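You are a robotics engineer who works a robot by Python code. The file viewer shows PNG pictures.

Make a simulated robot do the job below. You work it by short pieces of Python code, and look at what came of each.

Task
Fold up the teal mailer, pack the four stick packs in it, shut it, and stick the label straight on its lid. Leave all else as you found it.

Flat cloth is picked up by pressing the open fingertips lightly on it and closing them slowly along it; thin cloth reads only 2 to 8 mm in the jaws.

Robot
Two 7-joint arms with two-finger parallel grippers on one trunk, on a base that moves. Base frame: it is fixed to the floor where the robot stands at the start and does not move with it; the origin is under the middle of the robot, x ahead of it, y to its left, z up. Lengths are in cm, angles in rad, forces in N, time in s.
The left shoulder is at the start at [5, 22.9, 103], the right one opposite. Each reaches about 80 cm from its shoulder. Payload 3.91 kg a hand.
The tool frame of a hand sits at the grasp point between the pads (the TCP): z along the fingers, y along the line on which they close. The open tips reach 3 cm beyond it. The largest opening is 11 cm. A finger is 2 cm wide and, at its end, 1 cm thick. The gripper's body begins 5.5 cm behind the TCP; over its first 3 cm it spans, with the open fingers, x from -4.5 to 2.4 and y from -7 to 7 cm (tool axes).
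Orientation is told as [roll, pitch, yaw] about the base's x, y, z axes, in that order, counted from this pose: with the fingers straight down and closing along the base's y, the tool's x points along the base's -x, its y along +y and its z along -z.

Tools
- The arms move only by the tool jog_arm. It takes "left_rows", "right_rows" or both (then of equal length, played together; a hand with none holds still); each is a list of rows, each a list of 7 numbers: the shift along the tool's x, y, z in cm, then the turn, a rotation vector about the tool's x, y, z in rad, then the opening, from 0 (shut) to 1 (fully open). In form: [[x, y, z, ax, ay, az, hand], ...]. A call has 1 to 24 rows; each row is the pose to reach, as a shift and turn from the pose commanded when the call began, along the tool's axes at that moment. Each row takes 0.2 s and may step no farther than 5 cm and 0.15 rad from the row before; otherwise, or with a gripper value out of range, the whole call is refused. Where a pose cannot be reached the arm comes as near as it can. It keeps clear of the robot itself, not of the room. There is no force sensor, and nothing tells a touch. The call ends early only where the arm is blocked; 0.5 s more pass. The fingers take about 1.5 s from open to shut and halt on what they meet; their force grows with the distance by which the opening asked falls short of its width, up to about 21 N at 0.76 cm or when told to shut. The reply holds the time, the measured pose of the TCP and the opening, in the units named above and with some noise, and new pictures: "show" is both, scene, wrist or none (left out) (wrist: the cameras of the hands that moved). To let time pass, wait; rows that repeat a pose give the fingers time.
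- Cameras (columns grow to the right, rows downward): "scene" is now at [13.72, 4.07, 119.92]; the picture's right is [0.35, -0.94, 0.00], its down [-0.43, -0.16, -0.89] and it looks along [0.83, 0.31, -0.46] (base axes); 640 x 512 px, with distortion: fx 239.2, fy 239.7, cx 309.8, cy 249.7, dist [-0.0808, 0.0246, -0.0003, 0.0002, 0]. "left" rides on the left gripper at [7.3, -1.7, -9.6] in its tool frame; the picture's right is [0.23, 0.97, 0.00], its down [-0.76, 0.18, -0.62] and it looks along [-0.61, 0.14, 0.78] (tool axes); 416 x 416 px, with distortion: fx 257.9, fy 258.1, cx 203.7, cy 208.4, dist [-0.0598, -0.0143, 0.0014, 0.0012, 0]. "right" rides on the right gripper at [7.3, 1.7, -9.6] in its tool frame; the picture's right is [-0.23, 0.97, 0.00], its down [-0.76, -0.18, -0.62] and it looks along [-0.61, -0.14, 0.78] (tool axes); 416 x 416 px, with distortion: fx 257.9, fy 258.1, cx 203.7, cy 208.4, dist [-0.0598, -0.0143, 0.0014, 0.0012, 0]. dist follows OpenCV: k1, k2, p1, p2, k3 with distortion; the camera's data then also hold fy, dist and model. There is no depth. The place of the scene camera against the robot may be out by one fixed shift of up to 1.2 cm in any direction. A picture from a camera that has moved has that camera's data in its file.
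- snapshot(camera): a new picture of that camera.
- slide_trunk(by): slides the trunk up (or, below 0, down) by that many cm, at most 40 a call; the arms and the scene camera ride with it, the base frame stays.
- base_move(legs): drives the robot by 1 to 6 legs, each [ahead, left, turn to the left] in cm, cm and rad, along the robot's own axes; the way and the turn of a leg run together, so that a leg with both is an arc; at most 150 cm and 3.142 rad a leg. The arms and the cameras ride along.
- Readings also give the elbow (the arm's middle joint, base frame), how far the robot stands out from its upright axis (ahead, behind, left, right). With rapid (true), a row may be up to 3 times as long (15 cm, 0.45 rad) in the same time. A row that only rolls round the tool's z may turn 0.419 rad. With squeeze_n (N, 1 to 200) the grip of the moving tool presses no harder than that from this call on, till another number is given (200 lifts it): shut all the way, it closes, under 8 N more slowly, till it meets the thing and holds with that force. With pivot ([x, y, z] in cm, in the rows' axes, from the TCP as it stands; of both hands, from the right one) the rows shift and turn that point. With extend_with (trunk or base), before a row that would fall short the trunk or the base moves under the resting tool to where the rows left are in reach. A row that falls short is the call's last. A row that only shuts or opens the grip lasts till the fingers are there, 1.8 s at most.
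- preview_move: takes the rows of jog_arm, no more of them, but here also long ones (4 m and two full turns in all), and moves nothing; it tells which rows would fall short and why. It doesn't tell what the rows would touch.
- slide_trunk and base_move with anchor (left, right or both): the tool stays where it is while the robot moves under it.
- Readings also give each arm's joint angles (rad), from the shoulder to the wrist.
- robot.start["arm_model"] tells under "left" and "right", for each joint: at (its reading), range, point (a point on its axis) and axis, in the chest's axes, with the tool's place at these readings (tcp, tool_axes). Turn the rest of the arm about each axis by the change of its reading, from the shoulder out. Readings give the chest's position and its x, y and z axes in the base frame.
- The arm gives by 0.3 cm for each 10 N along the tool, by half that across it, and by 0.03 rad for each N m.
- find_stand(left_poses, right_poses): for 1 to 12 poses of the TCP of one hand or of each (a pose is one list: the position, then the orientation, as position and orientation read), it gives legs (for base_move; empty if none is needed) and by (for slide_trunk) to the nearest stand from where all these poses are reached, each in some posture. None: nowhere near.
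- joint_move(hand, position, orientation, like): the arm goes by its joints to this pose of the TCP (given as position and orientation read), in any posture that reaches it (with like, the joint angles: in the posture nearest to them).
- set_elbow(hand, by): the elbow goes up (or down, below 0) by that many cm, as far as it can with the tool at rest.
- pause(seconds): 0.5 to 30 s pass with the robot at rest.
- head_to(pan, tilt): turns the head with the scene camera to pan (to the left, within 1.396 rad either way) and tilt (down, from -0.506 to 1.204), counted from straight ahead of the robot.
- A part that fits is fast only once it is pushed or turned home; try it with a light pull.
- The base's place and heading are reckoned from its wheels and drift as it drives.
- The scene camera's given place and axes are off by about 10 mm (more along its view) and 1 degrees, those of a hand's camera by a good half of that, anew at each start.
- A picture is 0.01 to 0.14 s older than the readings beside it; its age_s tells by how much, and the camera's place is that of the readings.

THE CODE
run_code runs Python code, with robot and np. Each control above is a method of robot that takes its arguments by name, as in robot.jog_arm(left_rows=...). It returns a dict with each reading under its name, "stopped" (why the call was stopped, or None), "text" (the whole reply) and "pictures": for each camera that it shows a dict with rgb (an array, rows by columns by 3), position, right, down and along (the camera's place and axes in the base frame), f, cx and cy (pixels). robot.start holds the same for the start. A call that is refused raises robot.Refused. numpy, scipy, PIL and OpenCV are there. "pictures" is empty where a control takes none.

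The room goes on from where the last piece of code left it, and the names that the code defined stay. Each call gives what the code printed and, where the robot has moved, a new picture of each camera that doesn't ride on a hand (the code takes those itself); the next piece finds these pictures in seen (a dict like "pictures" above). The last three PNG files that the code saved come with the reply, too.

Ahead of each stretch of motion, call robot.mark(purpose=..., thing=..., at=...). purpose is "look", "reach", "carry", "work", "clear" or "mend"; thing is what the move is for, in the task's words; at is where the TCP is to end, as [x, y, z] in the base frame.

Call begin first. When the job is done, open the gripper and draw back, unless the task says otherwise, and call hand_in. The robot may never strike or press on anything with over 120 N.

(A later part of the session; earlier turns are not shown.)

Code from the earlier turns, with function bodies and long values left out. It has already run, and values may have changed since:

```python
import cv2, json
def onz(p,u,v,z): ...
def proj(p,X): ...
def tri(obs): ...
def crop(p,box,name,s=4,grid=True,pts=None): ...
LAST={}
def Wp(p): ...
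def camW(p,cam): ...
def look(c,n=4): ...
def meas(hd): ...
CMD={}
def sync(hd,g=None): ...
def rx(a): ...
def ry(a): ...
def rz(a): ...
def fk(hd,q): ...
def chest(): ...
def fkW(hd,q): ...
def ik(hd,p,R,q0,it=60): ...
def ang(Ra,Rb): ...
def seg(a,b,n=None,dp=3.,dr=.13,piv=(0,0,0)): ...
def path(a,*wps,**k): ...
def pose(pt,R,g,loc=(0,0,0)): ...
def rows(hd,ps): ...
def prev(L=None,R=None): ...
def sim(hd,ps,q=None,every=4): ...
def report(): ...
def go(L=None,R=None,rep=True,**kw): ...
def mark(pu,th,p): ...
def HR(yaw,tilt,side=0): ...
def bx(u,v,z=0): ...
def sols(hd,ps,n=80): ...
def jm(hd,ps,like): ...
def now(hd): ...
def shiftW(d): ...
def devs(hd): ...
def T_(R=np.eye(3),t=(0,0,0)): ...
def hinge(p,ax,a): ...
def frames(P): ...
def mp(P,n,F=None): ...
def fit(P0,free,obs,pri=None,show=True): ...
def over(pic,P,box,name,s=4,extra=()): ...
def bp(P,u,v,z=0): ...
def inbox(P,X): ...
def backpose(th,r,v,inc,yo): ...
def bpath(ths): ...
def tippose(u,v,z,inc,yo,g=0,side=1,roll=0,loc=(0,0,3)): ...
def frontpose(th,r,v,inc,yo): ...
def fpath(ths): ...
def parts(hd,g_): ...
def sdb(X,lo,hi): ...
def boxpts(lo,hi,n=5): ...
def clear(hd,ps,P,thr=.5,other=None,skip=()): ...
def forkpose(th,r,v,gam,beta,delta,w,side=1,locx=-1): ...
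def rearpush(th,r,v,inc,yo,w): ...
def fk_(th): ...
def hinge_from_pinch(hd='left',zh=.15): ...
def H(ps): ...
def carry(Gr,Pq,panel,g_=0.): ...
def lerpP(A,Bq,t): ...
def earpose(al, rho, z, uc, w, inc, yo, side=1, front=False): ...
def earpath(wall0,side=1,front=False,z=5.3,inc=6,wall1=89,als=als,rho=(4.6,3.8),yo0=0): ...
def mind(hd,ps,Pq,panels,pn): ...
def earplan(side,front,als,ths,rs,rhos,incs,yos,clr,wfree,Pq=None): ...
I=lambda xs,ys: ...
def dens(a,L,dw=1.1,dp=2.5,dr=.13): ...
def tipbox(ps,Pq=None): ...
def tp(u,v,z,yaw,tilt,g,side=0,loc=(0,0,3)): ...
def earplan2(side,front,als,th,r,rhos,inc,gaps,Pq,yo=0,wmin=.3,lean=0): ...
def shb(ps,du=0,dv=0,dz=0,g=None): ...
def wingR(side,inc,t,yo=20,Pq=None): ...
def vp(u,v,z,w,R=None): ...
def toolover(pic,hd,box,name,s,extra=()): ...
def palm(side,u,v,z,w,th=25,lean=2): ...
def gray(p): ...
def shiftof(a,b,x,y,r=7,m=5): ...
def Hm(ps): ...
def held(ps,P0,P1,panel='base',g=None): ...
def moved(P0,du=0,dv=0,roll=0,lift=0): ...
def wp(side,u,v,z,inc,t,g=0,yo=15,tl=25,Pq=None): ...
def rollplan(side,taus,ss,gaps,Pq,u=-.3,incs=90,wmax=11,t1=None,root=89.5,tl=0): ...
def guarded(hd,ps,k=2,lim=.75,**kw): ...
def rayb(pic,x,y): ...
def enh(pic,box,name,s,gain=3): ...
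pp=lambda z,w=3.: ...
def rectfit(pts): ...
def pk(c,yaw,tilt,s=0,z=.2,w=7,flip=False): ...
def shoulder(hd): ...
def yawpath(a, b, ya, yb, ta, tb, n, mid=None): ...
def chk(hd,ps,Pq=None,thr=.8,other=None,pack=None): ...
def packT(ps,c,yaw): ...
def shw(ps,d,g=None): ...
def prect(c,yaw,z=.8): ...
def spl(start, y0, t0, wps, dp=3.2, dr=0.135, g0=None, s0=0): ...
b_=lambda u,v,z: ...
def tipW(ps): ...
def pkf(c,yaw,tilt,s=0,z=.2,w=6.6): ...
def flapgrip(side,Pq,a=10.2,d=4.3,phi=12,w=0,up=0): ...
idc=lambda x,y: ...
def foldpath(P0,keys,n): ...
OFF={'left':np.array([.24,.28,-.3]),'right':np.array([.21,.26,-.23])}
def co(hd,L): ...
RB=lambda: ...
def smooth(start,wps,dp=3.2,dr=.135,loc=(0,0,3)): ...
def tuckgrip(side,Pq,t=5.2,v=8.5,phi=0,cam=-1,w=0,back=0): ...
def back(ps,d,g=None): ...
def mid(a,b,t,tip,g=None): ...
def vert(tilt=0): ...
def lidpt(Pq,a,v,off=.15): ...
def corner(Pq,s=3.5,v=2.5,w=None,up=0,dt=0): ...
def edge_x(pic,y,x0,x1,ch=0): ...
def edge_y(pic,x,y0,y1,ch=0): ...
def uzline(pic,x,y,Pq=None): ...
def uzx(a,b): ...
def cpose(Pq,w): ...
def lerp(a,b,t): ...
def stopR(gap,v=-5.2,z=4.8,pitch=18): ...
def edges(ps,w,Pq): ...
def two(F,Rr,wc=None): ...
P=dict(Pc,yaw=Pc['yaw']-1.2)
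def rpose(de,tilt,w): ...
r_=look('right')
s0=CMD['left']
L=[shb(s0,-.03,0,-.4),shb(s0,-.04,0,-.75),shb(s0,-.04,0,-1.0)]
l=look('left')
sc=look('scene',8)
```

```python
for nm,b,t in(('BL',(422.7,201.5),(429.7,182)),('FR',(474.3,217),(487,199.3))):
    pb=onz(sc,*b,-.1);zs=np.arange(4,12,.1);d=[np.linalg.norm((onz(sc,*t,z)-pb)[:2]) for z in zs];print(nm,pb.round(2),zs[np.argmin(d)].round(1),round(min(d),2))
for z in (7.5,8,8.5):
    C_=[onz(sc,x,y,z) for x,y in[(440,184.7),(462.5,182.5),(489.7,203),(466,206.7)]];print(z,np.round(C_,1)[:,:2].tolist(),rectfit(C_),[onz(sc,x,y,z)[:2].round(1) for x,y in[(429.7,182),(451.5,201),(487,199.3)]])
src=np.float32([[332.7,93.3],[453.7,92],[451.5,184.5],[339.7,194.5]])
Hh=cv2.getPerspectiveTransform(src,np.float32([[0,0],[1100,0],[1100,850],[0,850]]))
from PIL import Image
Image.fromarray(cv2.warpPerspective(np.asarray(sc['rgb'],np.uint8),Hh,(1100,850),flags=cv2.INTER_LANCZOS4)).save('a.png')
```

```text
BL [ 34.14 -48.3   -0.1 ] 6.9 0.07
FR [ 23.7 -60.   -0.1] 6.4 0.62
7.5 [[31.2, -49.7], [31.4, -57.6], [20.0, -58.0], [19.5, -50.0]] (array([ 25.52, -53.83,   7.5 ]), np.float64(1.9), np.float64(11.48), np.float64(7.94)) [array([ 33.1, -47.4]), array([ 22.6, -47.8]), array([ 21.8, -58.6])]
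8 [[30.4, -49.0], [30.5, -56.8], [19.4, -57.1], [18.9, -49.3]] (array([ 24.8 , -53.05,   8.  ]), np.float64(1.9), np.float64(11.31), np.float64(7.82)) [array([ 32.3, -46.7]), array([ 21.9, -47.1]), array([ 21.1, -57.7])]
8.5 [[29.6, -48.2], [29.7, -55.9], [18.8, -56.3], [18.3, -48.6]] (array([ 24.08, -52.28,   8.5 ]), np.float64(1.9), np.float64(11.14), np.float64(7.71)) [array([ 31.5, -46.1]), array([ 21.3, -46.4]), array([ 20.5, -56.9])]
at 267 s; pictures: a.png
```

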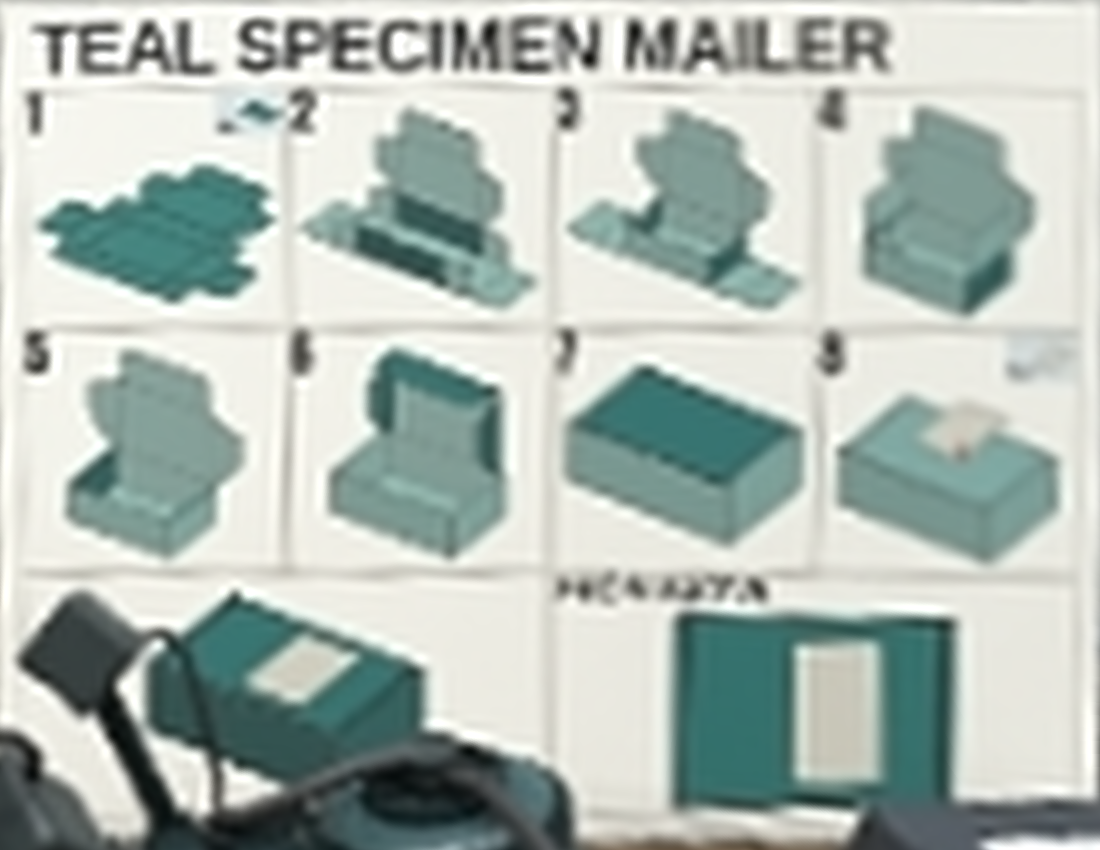

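```python
mark('work','lid of the mailer',CMD['left'][0]+[0,0,-.35])
go(L=[shb(CMD['left'],0,0,-.35)])
l=look('left');sc=look('scene')
crop(l,(0,0,416,300),'a.png',2.5);crop(sc,(200,200,345,300),'b.png',7.5);print(edges(meas('left'),6.5,P))
```

```text
left tcp [ 8.53 -3.31 10.14] dev [-0.19 -0.08  0.18] rot [-0.04 -0.18 -0.02] w 6.54 q [1.651, 0.375, -1.665, 1.691, -1.609, 1.468, -0.284] elb [ 2. 27. 31.]
right tcp [ 24.54 -10.01   5.46] dev [-0.11 -0.17  0.03] rot [-0.11  0.28 -0.1 ] w 0.0 q [1.14, 0.075, -0.826, 0.438, -1.131, 1.285, -1.597] elb [ -8. -29.  18.]
clock 267.2 chest [-37.75   0.01  28.94]
[array([-10.44,  -4.81,   6.61]), array([-3.98, -4.81,  7.31])]
at 267 s; pictures: scene, a.png, b.png
```

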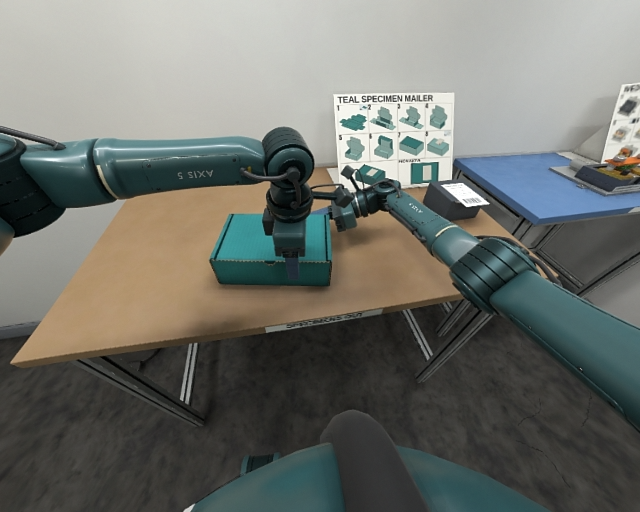

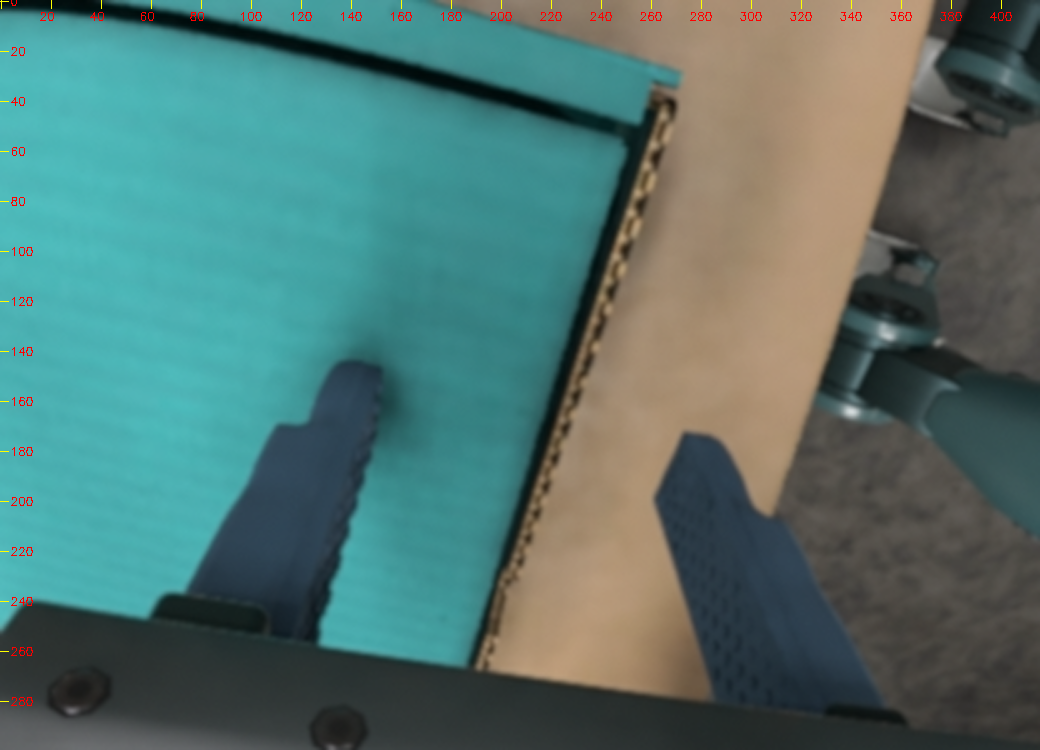

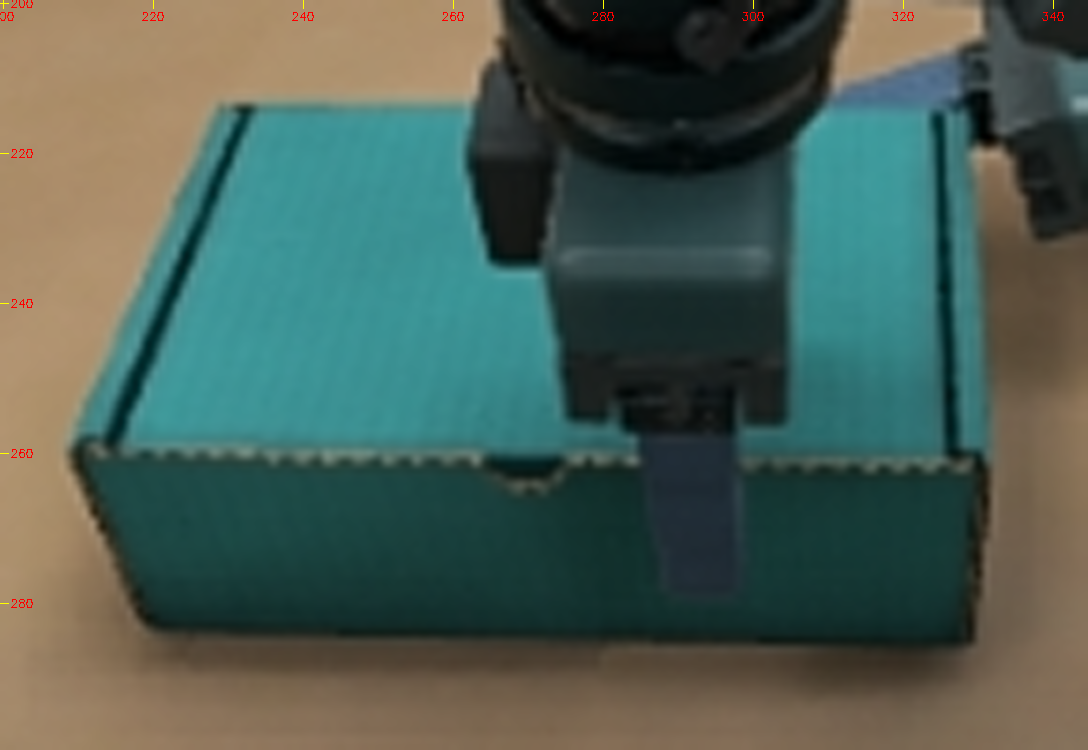

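```python
obs=[(sc,idc,{'fwL':(211,259.5),'fwR':(330,261.8),'cfL':(219.5,283.3),'cfR':(329,285),'bwL':(230,213.5),'bwR':(327,214.3)}),(l,idc,{'fwR':(266,37)})]
P=fit(dict(P,lid=93,tuck=88),['x','y','yaw'],obs,pri={'x':2,'y':2,'yaw':5});PF=dict(P)
def lab(p,yaw,pitch,psi=0,cam=1,w=0,ov=0):
    Rl=rz(yaw)@ry(pitch)@rz(psi);z=Rl[:,0];x=cam*Rl[:,1]
    return pose(np.array(p,float)+(rz(yaw)@ry(pitch))[:,0]*ov,np.c_[x,np.cross(z,x),z],w/11,(0,0,3))
print(ry(10)[:,0])
LE=np.array([20.3,-54.7,7.0]);LY=1.9
q0=LAST['right_joint angles']
for cam in(1,-1):
  for psi in(0,20,35):
    s0=CMD['right'];pre=lab(LE,LY,8,psi,cam,3,-3);g_=lab(LE,LY,8,psi,cam,3,2)
    pl=lab(b_(-5.8,-2,9.6),P['yaw'],15,psi,cam,0,2)
    A=smooth(s0,[back(s0,8),mid(s0,pre,.5,(17,-35,13)),pre,g_]);Bp=smooth(g_,[shw(g_,(-10,0,3)),mid(g_,pl,.5,(8,-28,14)),shw(pl,(0,0,3)),pl])
    print('cam',cam,'psi',psi,len(A),len(Bp))
    q=sim('right',A,q0,every=100);sim('right',Bp,q,every=12)
```

```text
{'x': '16.97±0.09', 'y': '-0.11±0.08', 'yaw': '-10.89±0.40'}
res [-0.5  0.6  0.3 -0.8  0.6  0.2 -0.1 -0.4  0.4 -0.9 -0.1 -1.6  0.4  0.3]
[ 0.98  0.   -0.17]
cam 1 psi 0 19 22
0 err 0.000 [ 1.14  0.14 -0.82  0.49 -1.12  1.32 -1.58] elb [ -9. -31.  17.] wr [ 21. -30.  13.]
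18 err 0.000 [ 0.48  0.81 -0.29  1.21 -1.28  0.31 -2.6 ] elb [-28. -47.  10.] wr [  1. -55.  10.]
0 err 0.000 [ 0.36  0.91 -0.27  1.35 -1.27  0.25 -2.51] elb [-32. -49.  11.] wr [ -3. -55.  11.]
12 err 0.000 [ 1.38  1.03 -1.83  2.42 -0.22 -1.33 -2.98] elb [-24. -51.  25.] wr [-13. -24.  18.]
21 err 0.000 [ 1.23  0.03 -1.74  1.8  -0.08 -1.81 -2.98] elb [ -8. -27.  18.] wr [-8.  3. 15.]
cam 1 psi 20 18 22
0 err 0.000 [ 1.14  0.14 -0.82  0.49 -1.12  1.32 -1.58] elb [ -9. -31.  17.] wr [ 21. -30.  13.]
17 err 0.015 [ 0.74  0.53  0.3   0.73 -1.57  1.13 -2.98] elb [-20. -42.  11.] wr [  2. -63.  10.]
0 err 0.000 [ 0.6   0.55  0.34  0.94 -1.55  1.14 -2.89] elb [-23. -43.   8.] wr [ -1. -63.  10.]
12 err 0.000 [ 0.    0.2   0.08  2.35 -2.5   1.01 -1.76] elb [-35. -30.  -1.] wr [-13. -31.  18.]
15 err 0.042 [-0.03 -0.38 -0.07  2.36 -2.84  1.12 -2.05] elb [-34. -12.   0.] wr [-12. -21.  18.]
16 err 0.133 [-0.06 -0.38 -0.19  2.33 -2.84  1.06 -1.98] elb [-34. -12.   0.] wr [-11. -18.  18.]
17 err 0.220 [-0.08 -0.38 -0.3   2.3  -2.84  1.02 -1.91] elb [-35. -11.   0.] wr [-11. -16.  18.]
18 err 0.301 [-0.09 -0.38 -0.39  2.25 -2.84  0.99 -1.84] elb [-35. -11.   0.] wr [-11. -13.  18.]
19 err 0.376 [-0.1  -0.38 -0.47  2.21 -2.84  0.97 -1.76] elb [-36. -11.   0.] wr [-11. -10.  17.]
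20 err 0.427 [-0.11 -0.38 -0.53  2.14 -2.84  0.94 -1.68] elb [-36. -11.   1.] wr [-10.  -8.  16.]
21 err 0.293 [-0.25 -0.38 -0.42  2.06 -2.84  0.76 -1.93] elb [-40. -10.   1.] wr [-11.  -9.  10.]
cam 1 psi 35 18 22
0 err 0.000 [ 1.14  0.14 -0.82  0.49 -1.12  1.32 -1.58] elb [ -9. -31.  17.] wr [ 21. -30.  13.]
15 err 0.043 [ 0.84  0.62  0.33  0.56 -1.57  1.49 -2.98] elb [-20. -45.  14.] wr [ -0. -67.  11.]
16 err 0.213 [ 1.11  0.65  0.22  0.08 -1.6   1.47 -2.98] elb [-17. -46.  20.] wr [  1. -67.  10.]
17 err 0.204 [ 1.13  0.61  0.21  0.08 -1.59  1.44 -2.98] elb [-16. -45.  20.] wr [  3. -66.  10.]
0 err 0.157 [ 1.06  0.64  0.24  0.19 -1.58  1.48 -2.98] elb [-17. -46.  19.] wr [  2. -67.  10.]
1 err 0.059 [ 0.81  0.62  0.37  0.59 -1.57  1.51 -2.98] elb [-21. -45.  13.] wr [ -1. -68.  11.]
12 err 0.000 [ 0.08  0.19  0.24  2.2  -2.04  1.16 -2.06] elb [-33. -30.  -1.] wr [-11. -37.  18.]
19 err 0.071 [ 0.02 -0.38 -0.31  2.15 -2.84  1.02 -1.94] elb [-32. -12.   0.] wr [ -7. -14.  17.]
20 err 0.130 [ 0.01 -0.38 -0.38  2.08 -2.84  0.95 -1.88] elb [-32. -12.   0.] wr [ -7. -11.  17.]
21 err 0.083 [-0.05 -0.38 -0.35  2.02 -2.84  0.85 -1.98] elb [-34. -11.   0.] wr [ -7. -11.  13.]
cam -1 psi 0 22 22
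0 err 0.000 [ 1.14  0.14 -0.82  0.49 -1.12  1.32 -1.58] elb [ -9. -31.  17.] wr [ 21. -30.  13.]
21 err 0.000 [ 0.63  0.98 -0.7   1.21 -0.4   0.15 -0.07] elb [-29. -50.  15.] wr [  1. -55.  10.]
0 err 0.000 [ 0.49  1.07 -0.61  1.35 -0.36  0.11 -0.07] elb [-32. -51.  16.] wr [ -3. -55.  11.]
12 err 0.000 [ 0.33  0.79 -0.67  2.42 -0.23 -1.18 -0.54] elb [-31. -46.   8.] wr [-13. -24.  18.]
21 err 0.000 [ 0.54 -0.06 -1.14  1.8  -0.72 -1.51 -0.5 ] elb [-20. -22.   3.] wr [-8.  3. 15.]
cam -1 psi 20 21 22
0 err 0.000 [ 1.14  0.14 -0.82  0.49 -1.12  1.32 -1.58] elb [ -9. -31.  17.] wr [ 21. -30.  13.]
20 err 0.000 [ 0.81  0.84 -0.62  0.73 -0.6   0.84 -0.04] elb [-24. -48.  15.] wr [  2. -63.  10.]
0 err 0.000 [ 0.67  0.96 -0.57  0.94 -0.55  0.77 -0.  ] elb [-28. -50.  15.] wr [ -1. -63.  10.]
12 err 0.000 [ 0.35  1.15 -0.66  2.35  0.01 -0.6  -0.37] elb [-35. -52.  17.] wr [-13. -32.  18.]
21 err 0.000 [ 0.56  0.19 -1.11  1.99 -0.43 -1.19 -0.51] elb [-20. -30.   3.] wr [-8. -5. 14.]
cam -1 psi 35 20 22
0 err 0.000 [ 1.14  0.14 -0.82  0.49 -1.12  1.32 -1.58] elb [ -9. -31.  17.] wr [ 21. -30.  13.]
18 err 0.032 [ 1.11  0.69 -0.61  0.11 -0.76  1.44 -0.19] elb [-17. -46.  19.] wr [  1. -67.  10.]
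19 err 0.101 [ 1.13  0.65 -0.57  0.11 -0.82  1.4  -0.17] elb [-16. -45.  20.] wr [  4. -66.  10.]
0 err 0.024 [ 1.12  0.69 -0.51  0.11 -0.87  1.44 -0.18] elb [-17. -46.  20.] wr [  2. -67.  10.]
1 err 1.832 [ 1.78 -0.38 -2.03  0.05 -1.92  1.48 -2.98] elb [ -7. -15.  34.] wr [22. -8. 40.]
2 err 2.533 [ 2.54 -0.38 -1.39  0.05 -1.51  1.99 -2.98] elb [-19. -13.  52.] wr [-1. -5. 75.]
3 err 3.062 [ 2.07 -0.38 -1.13  0.05 -1.23  1.47 -2.98] elb [-10. -14.  43.] wr [16. -7. 56.]
4 err 2.091 [ 1.93 -0.38 -1.83  0.05 -1.76  1.09 -2.98] elb [ -8. -14.  38.] wr [19. -8. 48.]
5 err 3.130 [ 2.91 -0.38 -1.68  0.05 -1.7   1.93 -2.98] elb [-28. -11.  56.] wr [-20.  -2.  83.]
6 err 2.569 [ 2.46 -0.38 -1.09  0.05 -1.22  1.76 -2.98] elb [-18. -13.  51.] wr [ 2. -5. 73.]
7 err 1.797 [ 1.9  -0.38 -1.74  0.05 -1.67  1.03 -2.98] elb [ -8. -14.  38.] wr [20. -8. 47.]
8 err 3.085 [ 2.85 -0.38 -1.75  0.05 -1.76  1.86 -2.98] elb [-26. -12.  56.] wr [-16.  -2.  83.]
9 err 2.299 [ 2.57 -0.38 -1.12  0.05 -1.25  1.85 -2.98] elb [-20. -13.  53.] wr [-3. -4. 77.]
10 err 1.435 [ 1.84 -0.38 -1.68  0.05 -1.62  1.01 -2.98] elb [ -8. -14.  36.] wr [21. -8. 44.]
11 err 3.044 [ 2.81 -0.38 -1.78  0.05 -1.78  1.83 -2.98] elb [-25. -12.  55.] wr [-14.  -2.  82.]
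12 err 2.308 [ 2.59 -0.38 -1.13  0.05 -1.25  1.84 -2.98] elb [-20. -13.  53.] wr [-4. -4. 77.]
13 err 1.322 [ 1.84 -0.38 -1.69  0.05 -1.63  1.01 -2.98] elb [ -8. -14.  36.] wr [21. -8. 44.]
14 err 3.055 [ 2.85 -0.38 -1.74  0.05 -1.76  1.86 -2.98] elb [-26. -12.  56.] wr [-17.  -2.  83.]
15 err 2.204 [ 2.49 -0.38 -1.12  0.05 -1.23  1.73 -2.98] elb [-18. -13.  52.] wr [ 0. -5. 74.]
16 err 1.288 [ 1.95 -0.38 -1.76  0.05 -1.71  1.08 -2.98] elb [ -8. -14.  39.] wr [19. -8. 49.]
17 err 3.040 [ 2.93 -0.38 -1.62  0.05 -1.68  1.94 -2.98] elb [-29. -11.  56.] wr [-21.  -1.  84.]
18 err 1.852 [ 2.26 -0.38 -1.14  0.05 -1.23  1.47 -2.98] elb [-13. -14.  47.] wr [10. -6. 65.]
19 err 2.136 [ 2.21 -0.38 -1.84  0.05 -1.82  1.28 -2.98] elb [-12. -14.  45.] wr [12. -7. 62.]
20 err 2.961 [ 2.95 -0.38 -1.39  0.05 -1.5   1.99 -2.98] elb [-29. -11.  57.] wr [-22.  -1.  84.]
21 err 1.356 [ 1.91 -0.38 -1.33  0.05 -1.35  1.1  -2.98] elb [ -8. -14.  39.] wr [19. -8. 48.]
at 267 s; pictures: none, as the robot has not moved
```

```python
print('blue table corner',[onz(sc,535,222,z).round(0) for z in(-8,0,8)],[onz(sc,454,158,z).round(0) for z in(-8,0,8)])
PSI=15
def dispchk(hd,L,thr=1.5):
    for i,(p,R,g_) in enumerate(L):
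        for n,(lo,hi) in parts(hd,g_).items():
            d=sdb(p+boxpts(lo,hi)@R.T,np.array([20,-61,-1.]),np.array([35,-47.5,7.2])).min()
            if d<thr: print('disp',i,n,round(d,1))
s0=CMD['right'];vw=lab(LE+[-4.5,0,3.2],LY,22,PSI,-1,3.2)
A=smooth(s0,[back(s0,4),shb(back(s0,8.5),-1,0,1.5),mid(s0,vw,.55,(17,-31,13),2/11),vw])
chk('right',A[1:],P,1.0);dispchk('right',A);sim('right',A,every=5)
sL=CMD['left'];wl_=pose(b_(2.5,-1,17.5),vert(4),0,(0,0,3))
Lw=smooth(sL,[shw(sL,(0,0,2.5)),mid(sL,wl_,.5,b_(-3,-3.3,14),3.5/11),wl_],dp=2.0)
print(len(A),len(Lw));chk('left',Lw[1:],P,1.0,other=A[1:])
prev(L=Lw,R=A)
```

```text
blue table corner [array([ 26., -92.,  -8.]), array([ 18., -77.,   0.]), array([ 10., -63.,   8.])] [array([ 81., -96.,  -8.]), array([ 64., -81.,   0.]), array([ 47., -65.,   8.])]
right 0 tip+/back 0.9, tip-/back -0.1, tip-/lid 0.0, tip-/beR 0.0, tip-/rootR 0.2, fing-/rootR 1.0, tip-/t2R 0.7, tip-/dustR 0.2
0 err 0.000 [ 1.14  0.14 -0.82  0.49 -1.12  1.32 -1.58] elb [ -9. -31.  17.] wr [ 21. -30.  13.]
5 err 0.000 [ 0.95  0.55 -0.71  1.04 -1.    1.26 -1.13] elb [-16. -42.  14.] wr [ 14. -41.  17.]
10 err 0.000 [ 0.69  0.81 -0.61  1.43 -0.86  0.86 -0.57] elb [-25. -47.  13.] wr [  5. -45.  16.]
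15 err 0.000 [ 0.55  1.11 -0.6   1.57 -0.75  0.51 -0.06] elb [-32. -52.  17.] wr [ -2. -51.  16.]
20 err 0.000 [ 0.74  1.25 -0.8   1.3  -0.77  0.56  0.53] elb [-33. -53.  22.] wr [ -4. -61.  18.]
21 9
every row is in reach
at 267 s; pictures: scene
```

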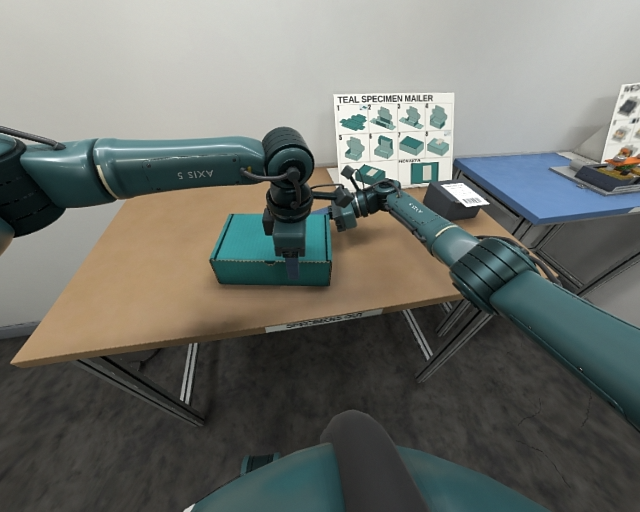

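```python
A=smooth(s0,[shb(back(s0,2.5),.7,0,0),shb(back(s0,9),.6,0,1.5),mid(s0,vw,.55,(17,-31,13),2/11),vw])
chk('right',A[1:],P,.8);dispchk('right',A)
mark('reach','label',lab(LE,LY,8,PSI,-1,3,1.8)[0]);go(L=Lw,R=A)
l=look('left');sc=look('scene',6);r_=look('right')
crop(l,(0,0,416,300),'a.png',2.5);crop(sc,(200,200,345,300),'b.png',7.5);crop(r_,(0,0,416,416),'c.png',2.4)
```

```text
left tcp [18.72 -1.8  20.61] dev [-0.31 -0.28  0.12] rot [ 0.21 -0.11 -0.49] w 0.0 q [1.787, 0.269, -1.581, 1.161, -1.454, 1.653, -0.716] elb [ 1. 23. 35.]
right tcp [ 12.93 -55.37  11.35] dev [-0.21  0.19  0.06] rot [-0.11  0.37 -0.16] w 3.19 q [0.733, 1.26, -0.805, 1.312, -0.77, 0.557, 0.543] elb [-33. -54.  22.]
clock 272.1 chest [-37.78   0.08  29.  ]
at 272 s; pictures: scene, a.png, b.png, c.png
```

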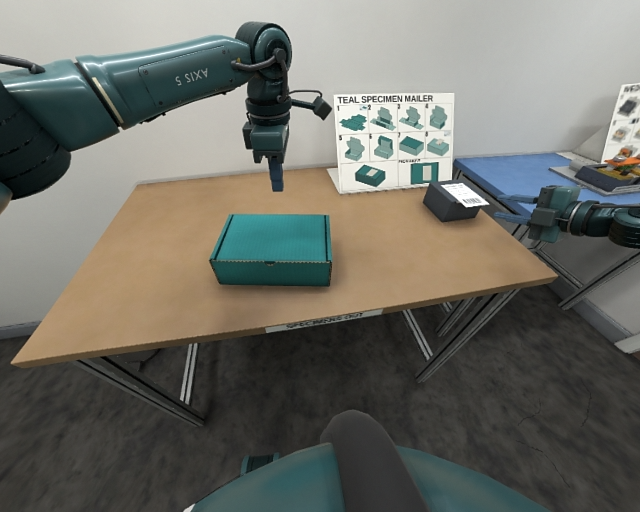

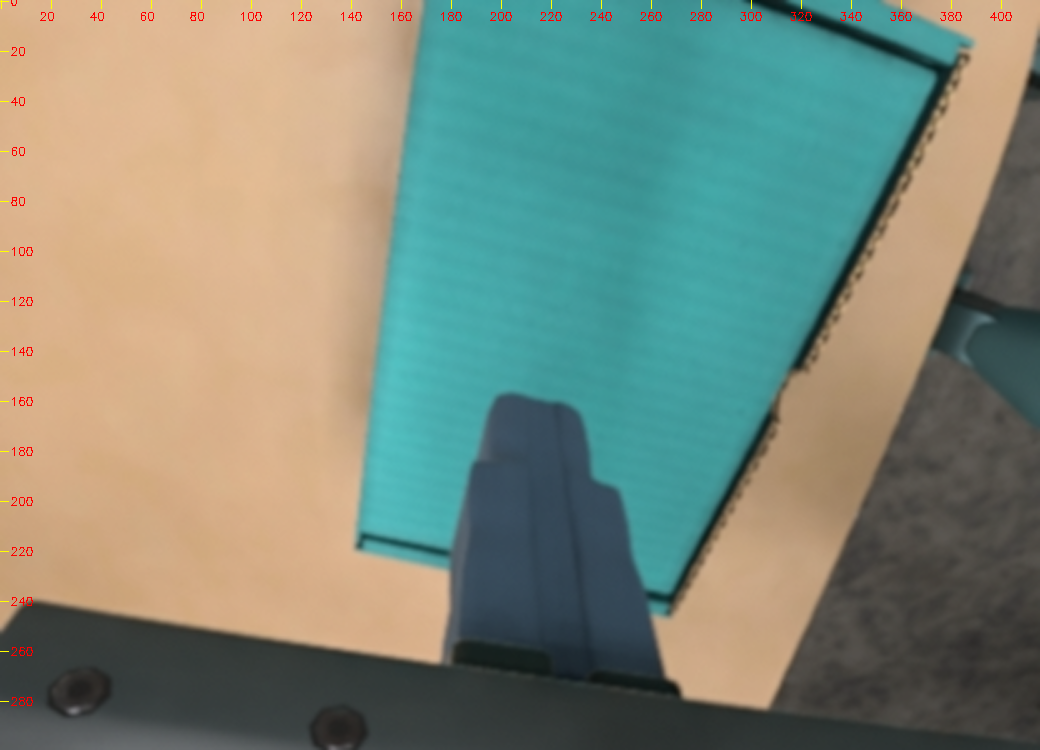

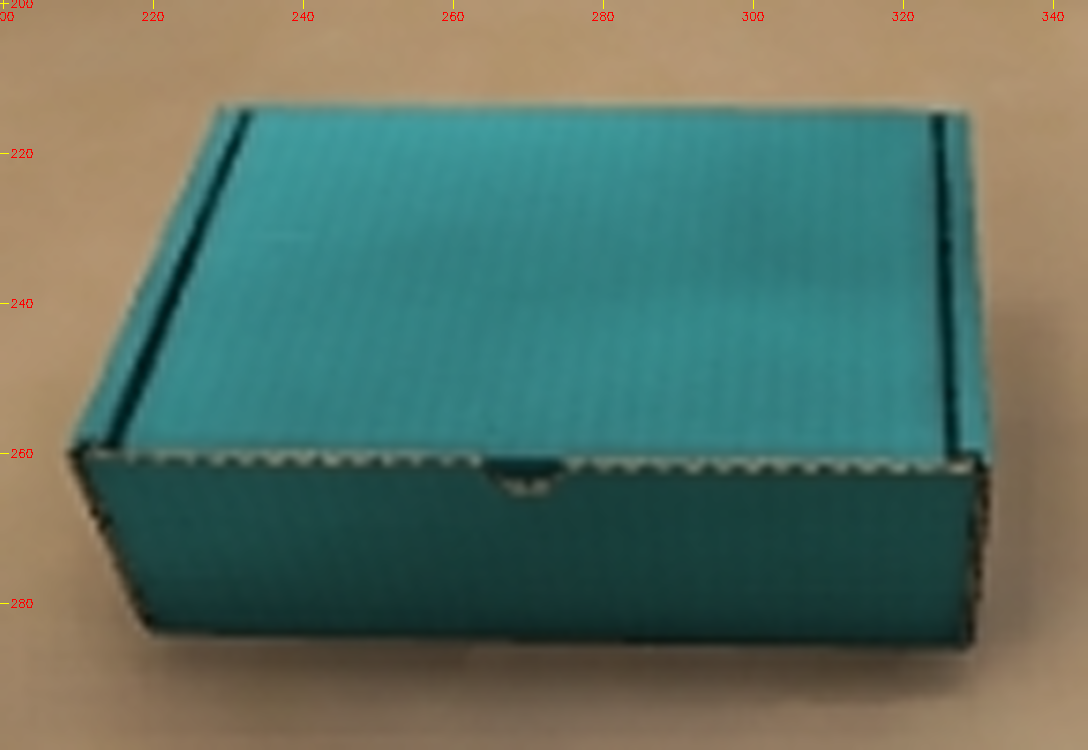

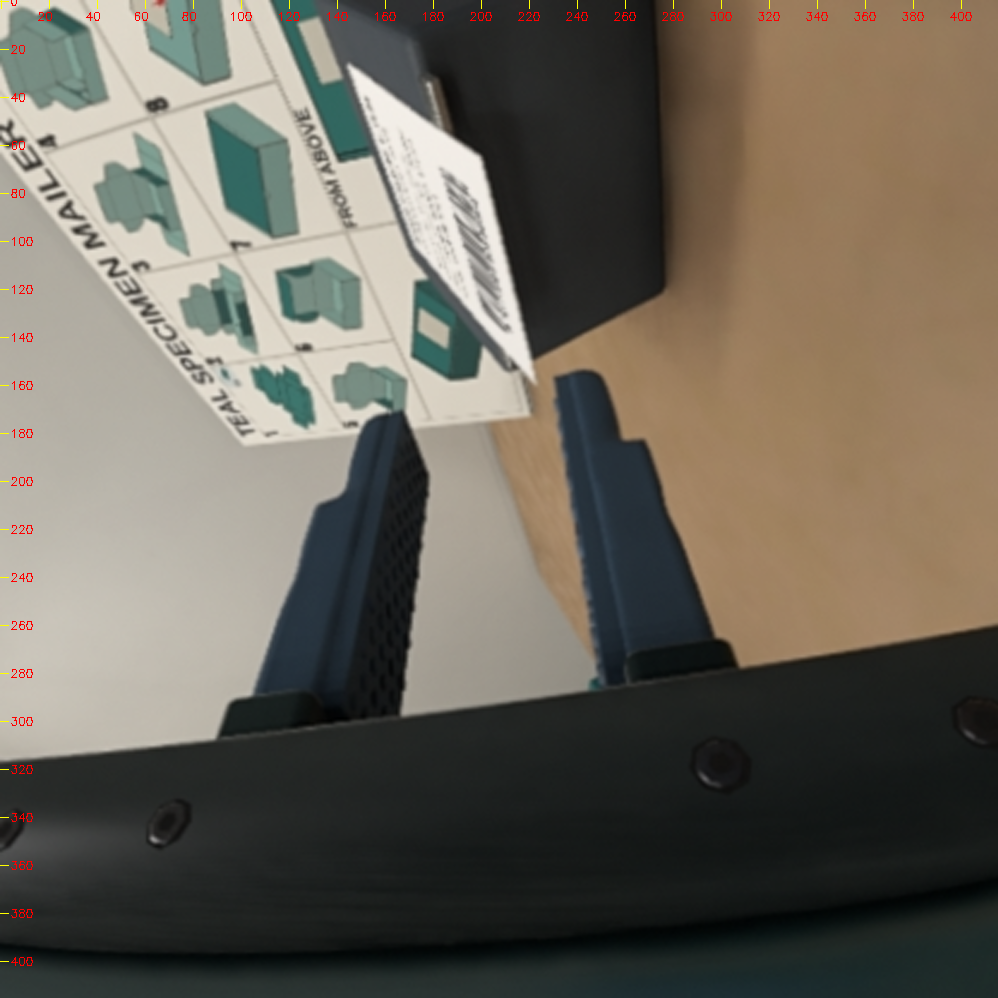

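```python
crop(r_,(130,10,290,180),'a.png',6);crop(sc,(415,170,505,230),'b.png',12)
for nm,a,b in(('NR',(200.5,65),(489.7,203)),('NL',(223,159.5),(466,206.7)),('FR',(144,26),(462.5,182.5)),('FL',(171.5,103),(440,184.7)),('dispBotFL',(277,120.5),(444,220.5))):
    X,e=tri([(r_,*a),(sc,*b)]);print(nm,X.round(2),e)
```

```text
NR [ 19.96 -57.91   7.44] [[-3.3, 0.1], [-0.2, 0.7]]
NL [ 19.81 -50.36   7.33] [[-0.5, -0.0], [-0.0, 0.2]]
FR [ 31.23 -57.44   7.51] [[-1.8, -0.0], [-0.2, 0.5]]
FL [ 31.2  -49.7    7.51] [[-0.5, 0.0], [-0.0, 0.2]]
dispBotFL [ 22.8  -48.59   0.47] [[-2.9, -0.1], [0.0, 0.9]]
at 272 s; pictures: a.png, b.png
```

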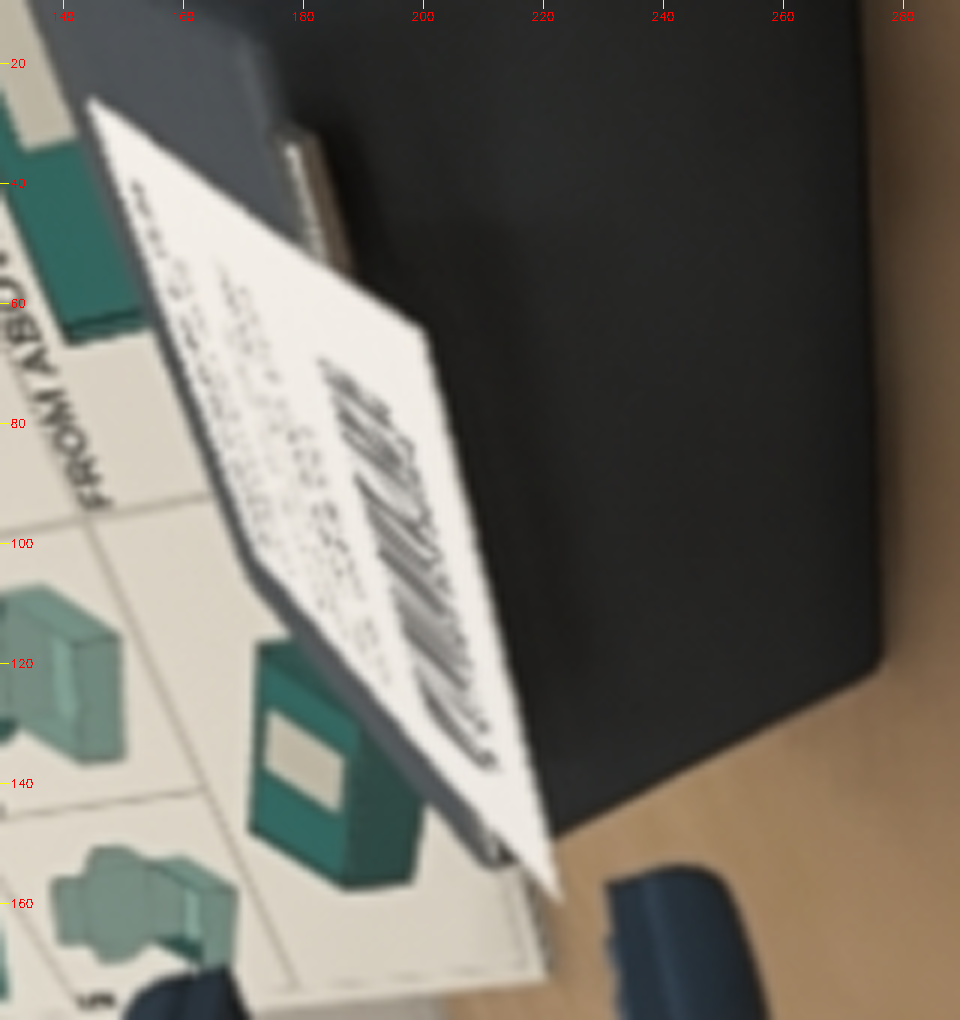

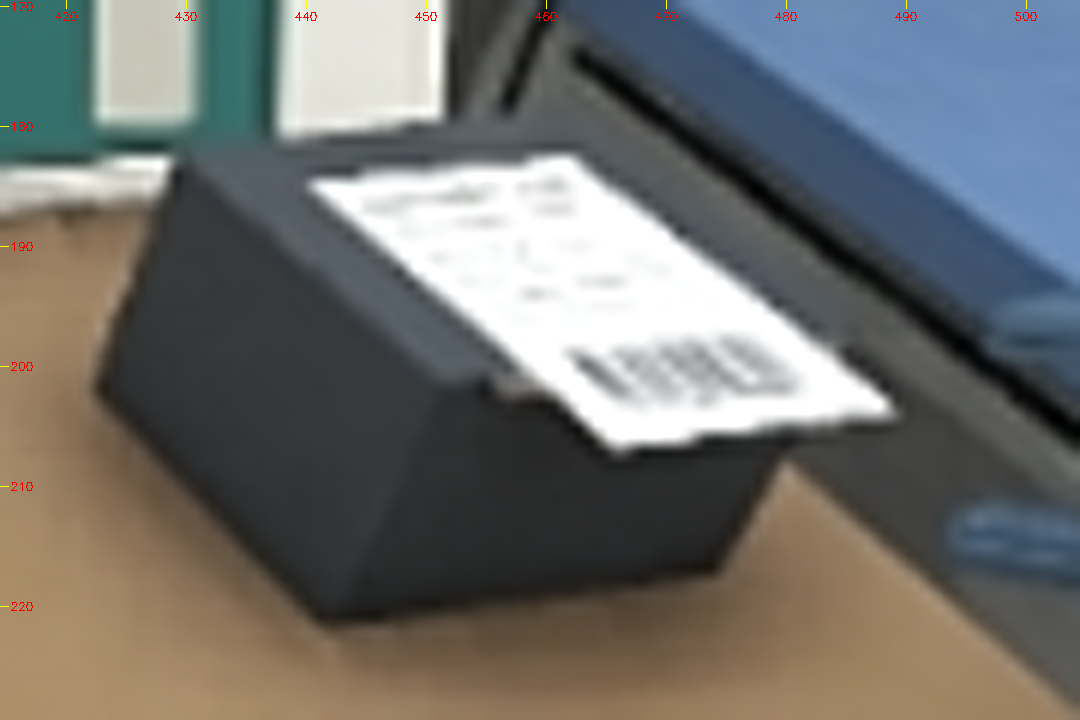

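```python
m=meas('right');w=LAST['right_gripper_width']
for s in(-1,1):
    for x in(1,-1): print(s,x,proj(r_,m[0]+m[1]@[x,s*w/2,3])[0].round(1))
print('bar',[onz(r_,x,y,z).round(1) for x,y,z in((182,31,7.0),(176,30,7.3),(188,54,7.0))],onz(r_,277,120.5,-.1).round(1),onz(sc,442,221.7,-.1).round(1),onz(sc,456.5,202.3,7.1).round(1))
for z in(7.2,7.4,7.6):
    C_=[onz(r_,x,y,z) for x,y in[(171.5,103),(144,25.5),(200.5,64.5),(223,159.5)]];print(z,rectfit(C_),np.round(C_,1)[:,:2].tolist())
crop(r_,(140,140,260,220),'a.png',8)
```

```text
-1 1 [166.7 167.3]
-1 -1 [178.1 196.7]
1 1 [226.1 153.9]
1 -1 [233.  185.5]
bar [array([ 22.4, -59. ,   7. ]), array([ 22.6, -59.1,   7.3]), array([ 22.5, -57.5,   7. ])] [ 23.1 -48.1  -0.1] [ 23.4 -48.6  -0.1] [ 22.5 -49.4   7.1]
7.2 (array([ 26.19, -53.47,   7.2 ]), np.float64(4.3), np.float64(12.26), np.float64(8.04)) [[32.6, -48.8], [32.0, -57.2], [20.1, -57.8], [20.1, -50.1]]
7.4 (array([ 25.37, -53.94,   7.4 ]), np.float64(4.3), np.float64(11.76), np.float64(7.71)) [[31.5, -49.5], [31.0, -57.5], [19.5, -58.1], [19.5, -50.7]]
7.6 (array([ 24.55, -54.41,   7.6 ]), np.float64(4.3), np.float64(11.26), np.float64(7.38)) [[30.4, -50.1], [29.9, -57.8], [19.0, -58.4], [18.9, -51.3]]
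at 272 s; pictures: a.png
```

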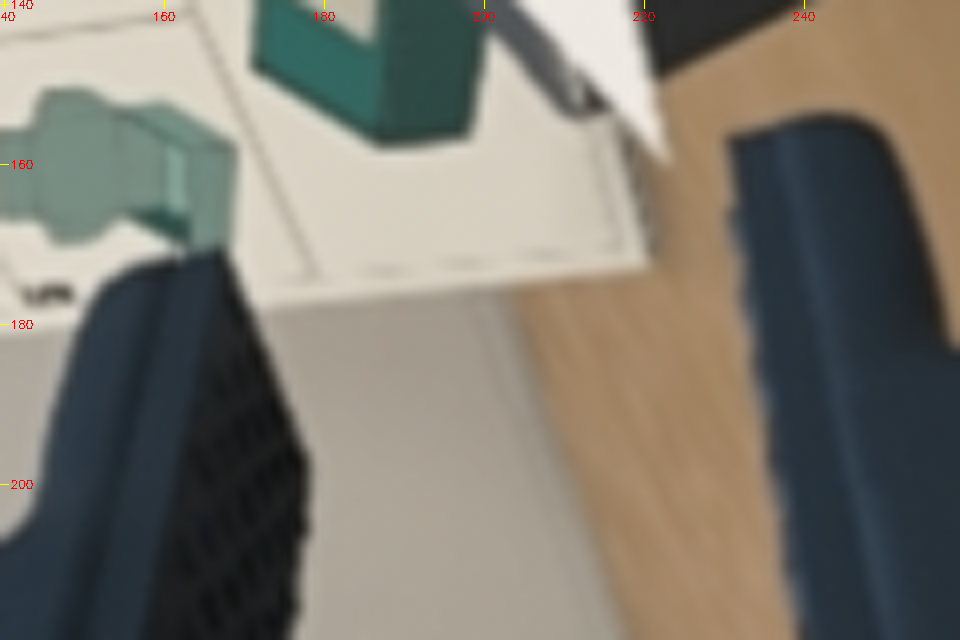

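```python
LE=np.array([19.8,-54.15,7.65]);LY=2.5;OFF['right']=np.array([.2,-.15,-.08])
g_=lab(LE,LY,6,PSI,-1,2.6,1.6);pre=lab(LE+[0,0,.15],LY,8,PSI,-1,3,-1.2)
s0=shw(CMD['right'],-OFF['right'])
A=smooth(s0,[pre,g_],dp=1.6)
print(len(A),tipW(g_));chk('right',A,P,1.2);sim('right',A)
go(R=co('right',A))
sc=look('scene',6);r_=look('right')
crop(r_,(100,60,320,280),'a.png',4.5);crop(sc,(420,170,520,235),'b.png',10)
```

```text
5 [ 21.39 -54.08   7.48]
0 err 0.000 [ 0.62  1.18 -0.68  1.26 -0.62  0.54  0.3 ] elb [-32. -53.  19.] wr [ -4. -61.  15.]
4 err 0.000 [ 0.66  0.9  -0.55  0.95 -0.56  0.65 -0.03] elb [-27. -49.  14.] wr [  1. -61.  10.]
left tcp [18.73 -1.83 20.6 ] dev [-0.3  -0.31  0.11] rot [ 0.21 -0.11 -0.49] w 0.0 q [1.787, 0.269, -1.581, 1.159, -1.454, 1.651, -0.716] elb [ 1. 24. 36.]
right tcp [ 18.44 -55.13   8.11] dev [-0.3 -0.   0.4] rot [-0.37  0.4   0.08] w 2.6 q [0.667, 0.909, -0.548, 0.958, -0.576, 0.656, -0.017] elb [-27. -49.  14.]
clock 273.6 chest [-37.78   0.07  29.  ]
at 274 s; pictures: scene, a.png, b.png
```

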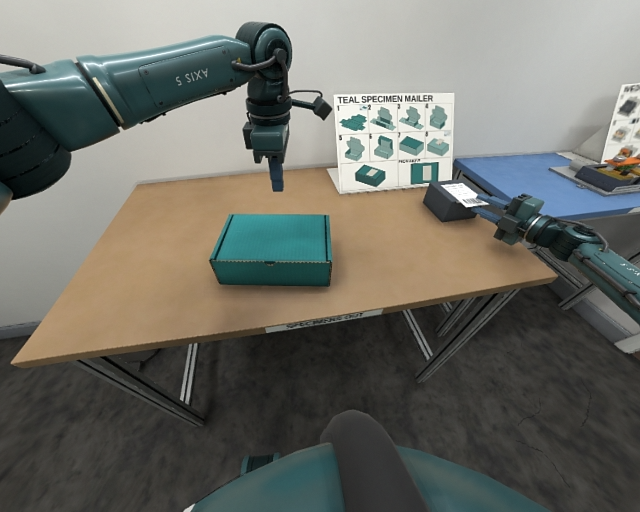

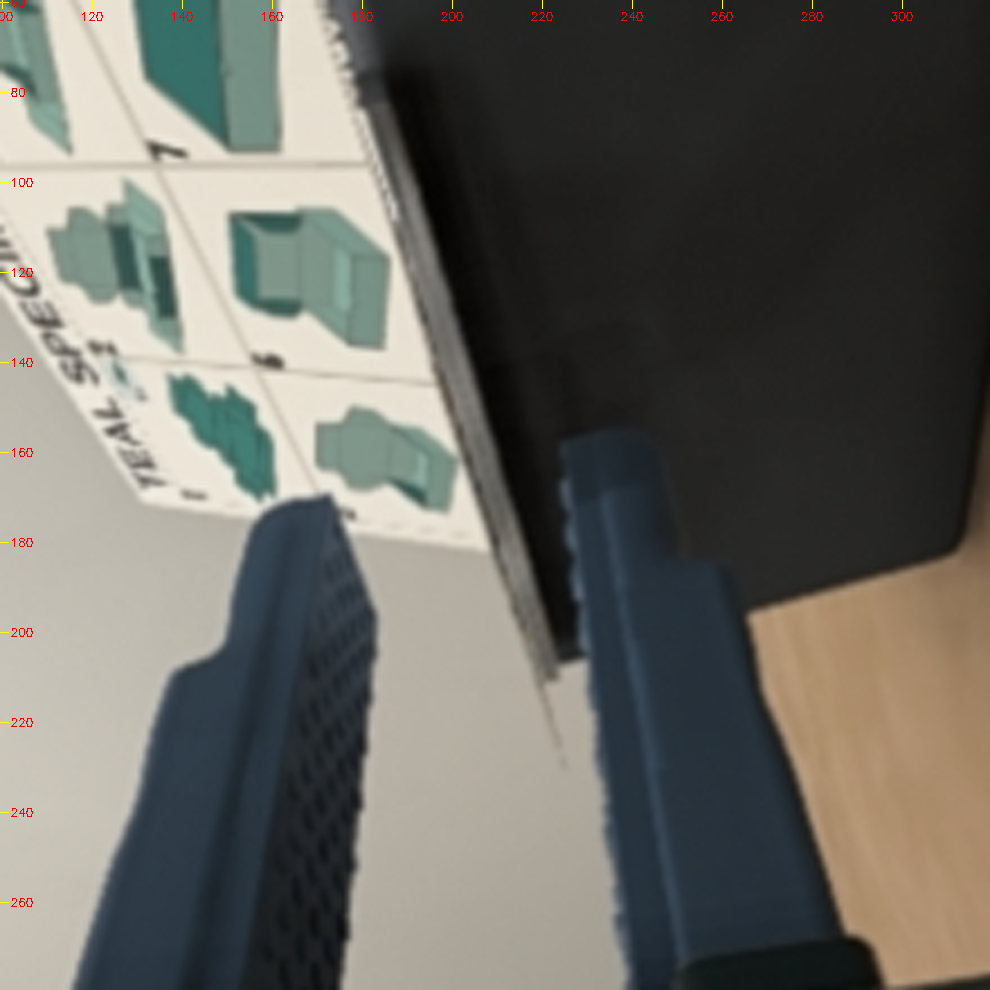

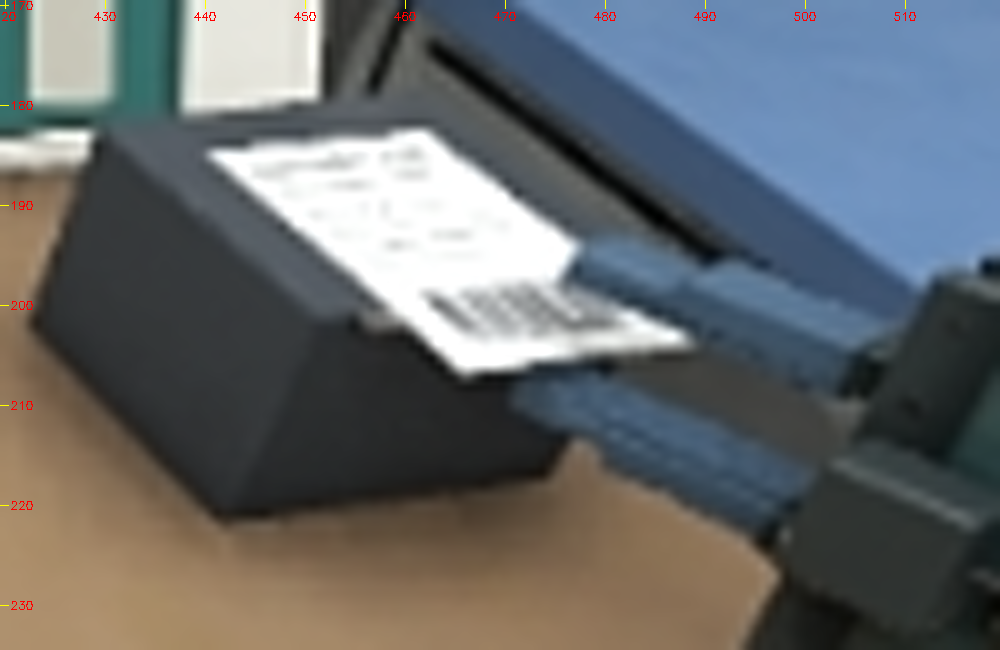

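```python
print(np.round(r_['position'],2))
a=shw(CMD['right'],(.08,0,-.22),1.2/11)
go(R=[a,shw(a,(0,0,0),0)],squeeze_n=12)
sc=look('scene',6);r_=look('right');gm=meas('right');print(tipW(gm+(0,)))
crop(r_,(100,60,320,280),'a.png',4.5);crop(sc,(420,170,520,235),'b.png',10)
```

```text
[ 12.13 -64.69   6.83]
left tcp [18.7  -1.81 20.62] dev [-0.33 -0.29  0.13] rot [ 0.21 -0.11 -0.49] w 0.0 q [1.787, 0.269, -1.581, 1.159, -1.454, 1.651, -0.716] elb [ 1. 24. 36.]
right tcp [ 18.41 -55.19   8.06] dev [-0.41 -0.06  0.57] rot [-0.25  0.02 -0.04] w 0.02 q [0.663, 0.904, -0.541, 0.951, -0.571, 0.661, -0.026] elb [-27. -49.  15.]
clock 275.1 chest [-37.81   0.09  29.  ]
[ 21.26 -54.3    7.75]
at 275 s; pictures: scene, a.png, b.png
```

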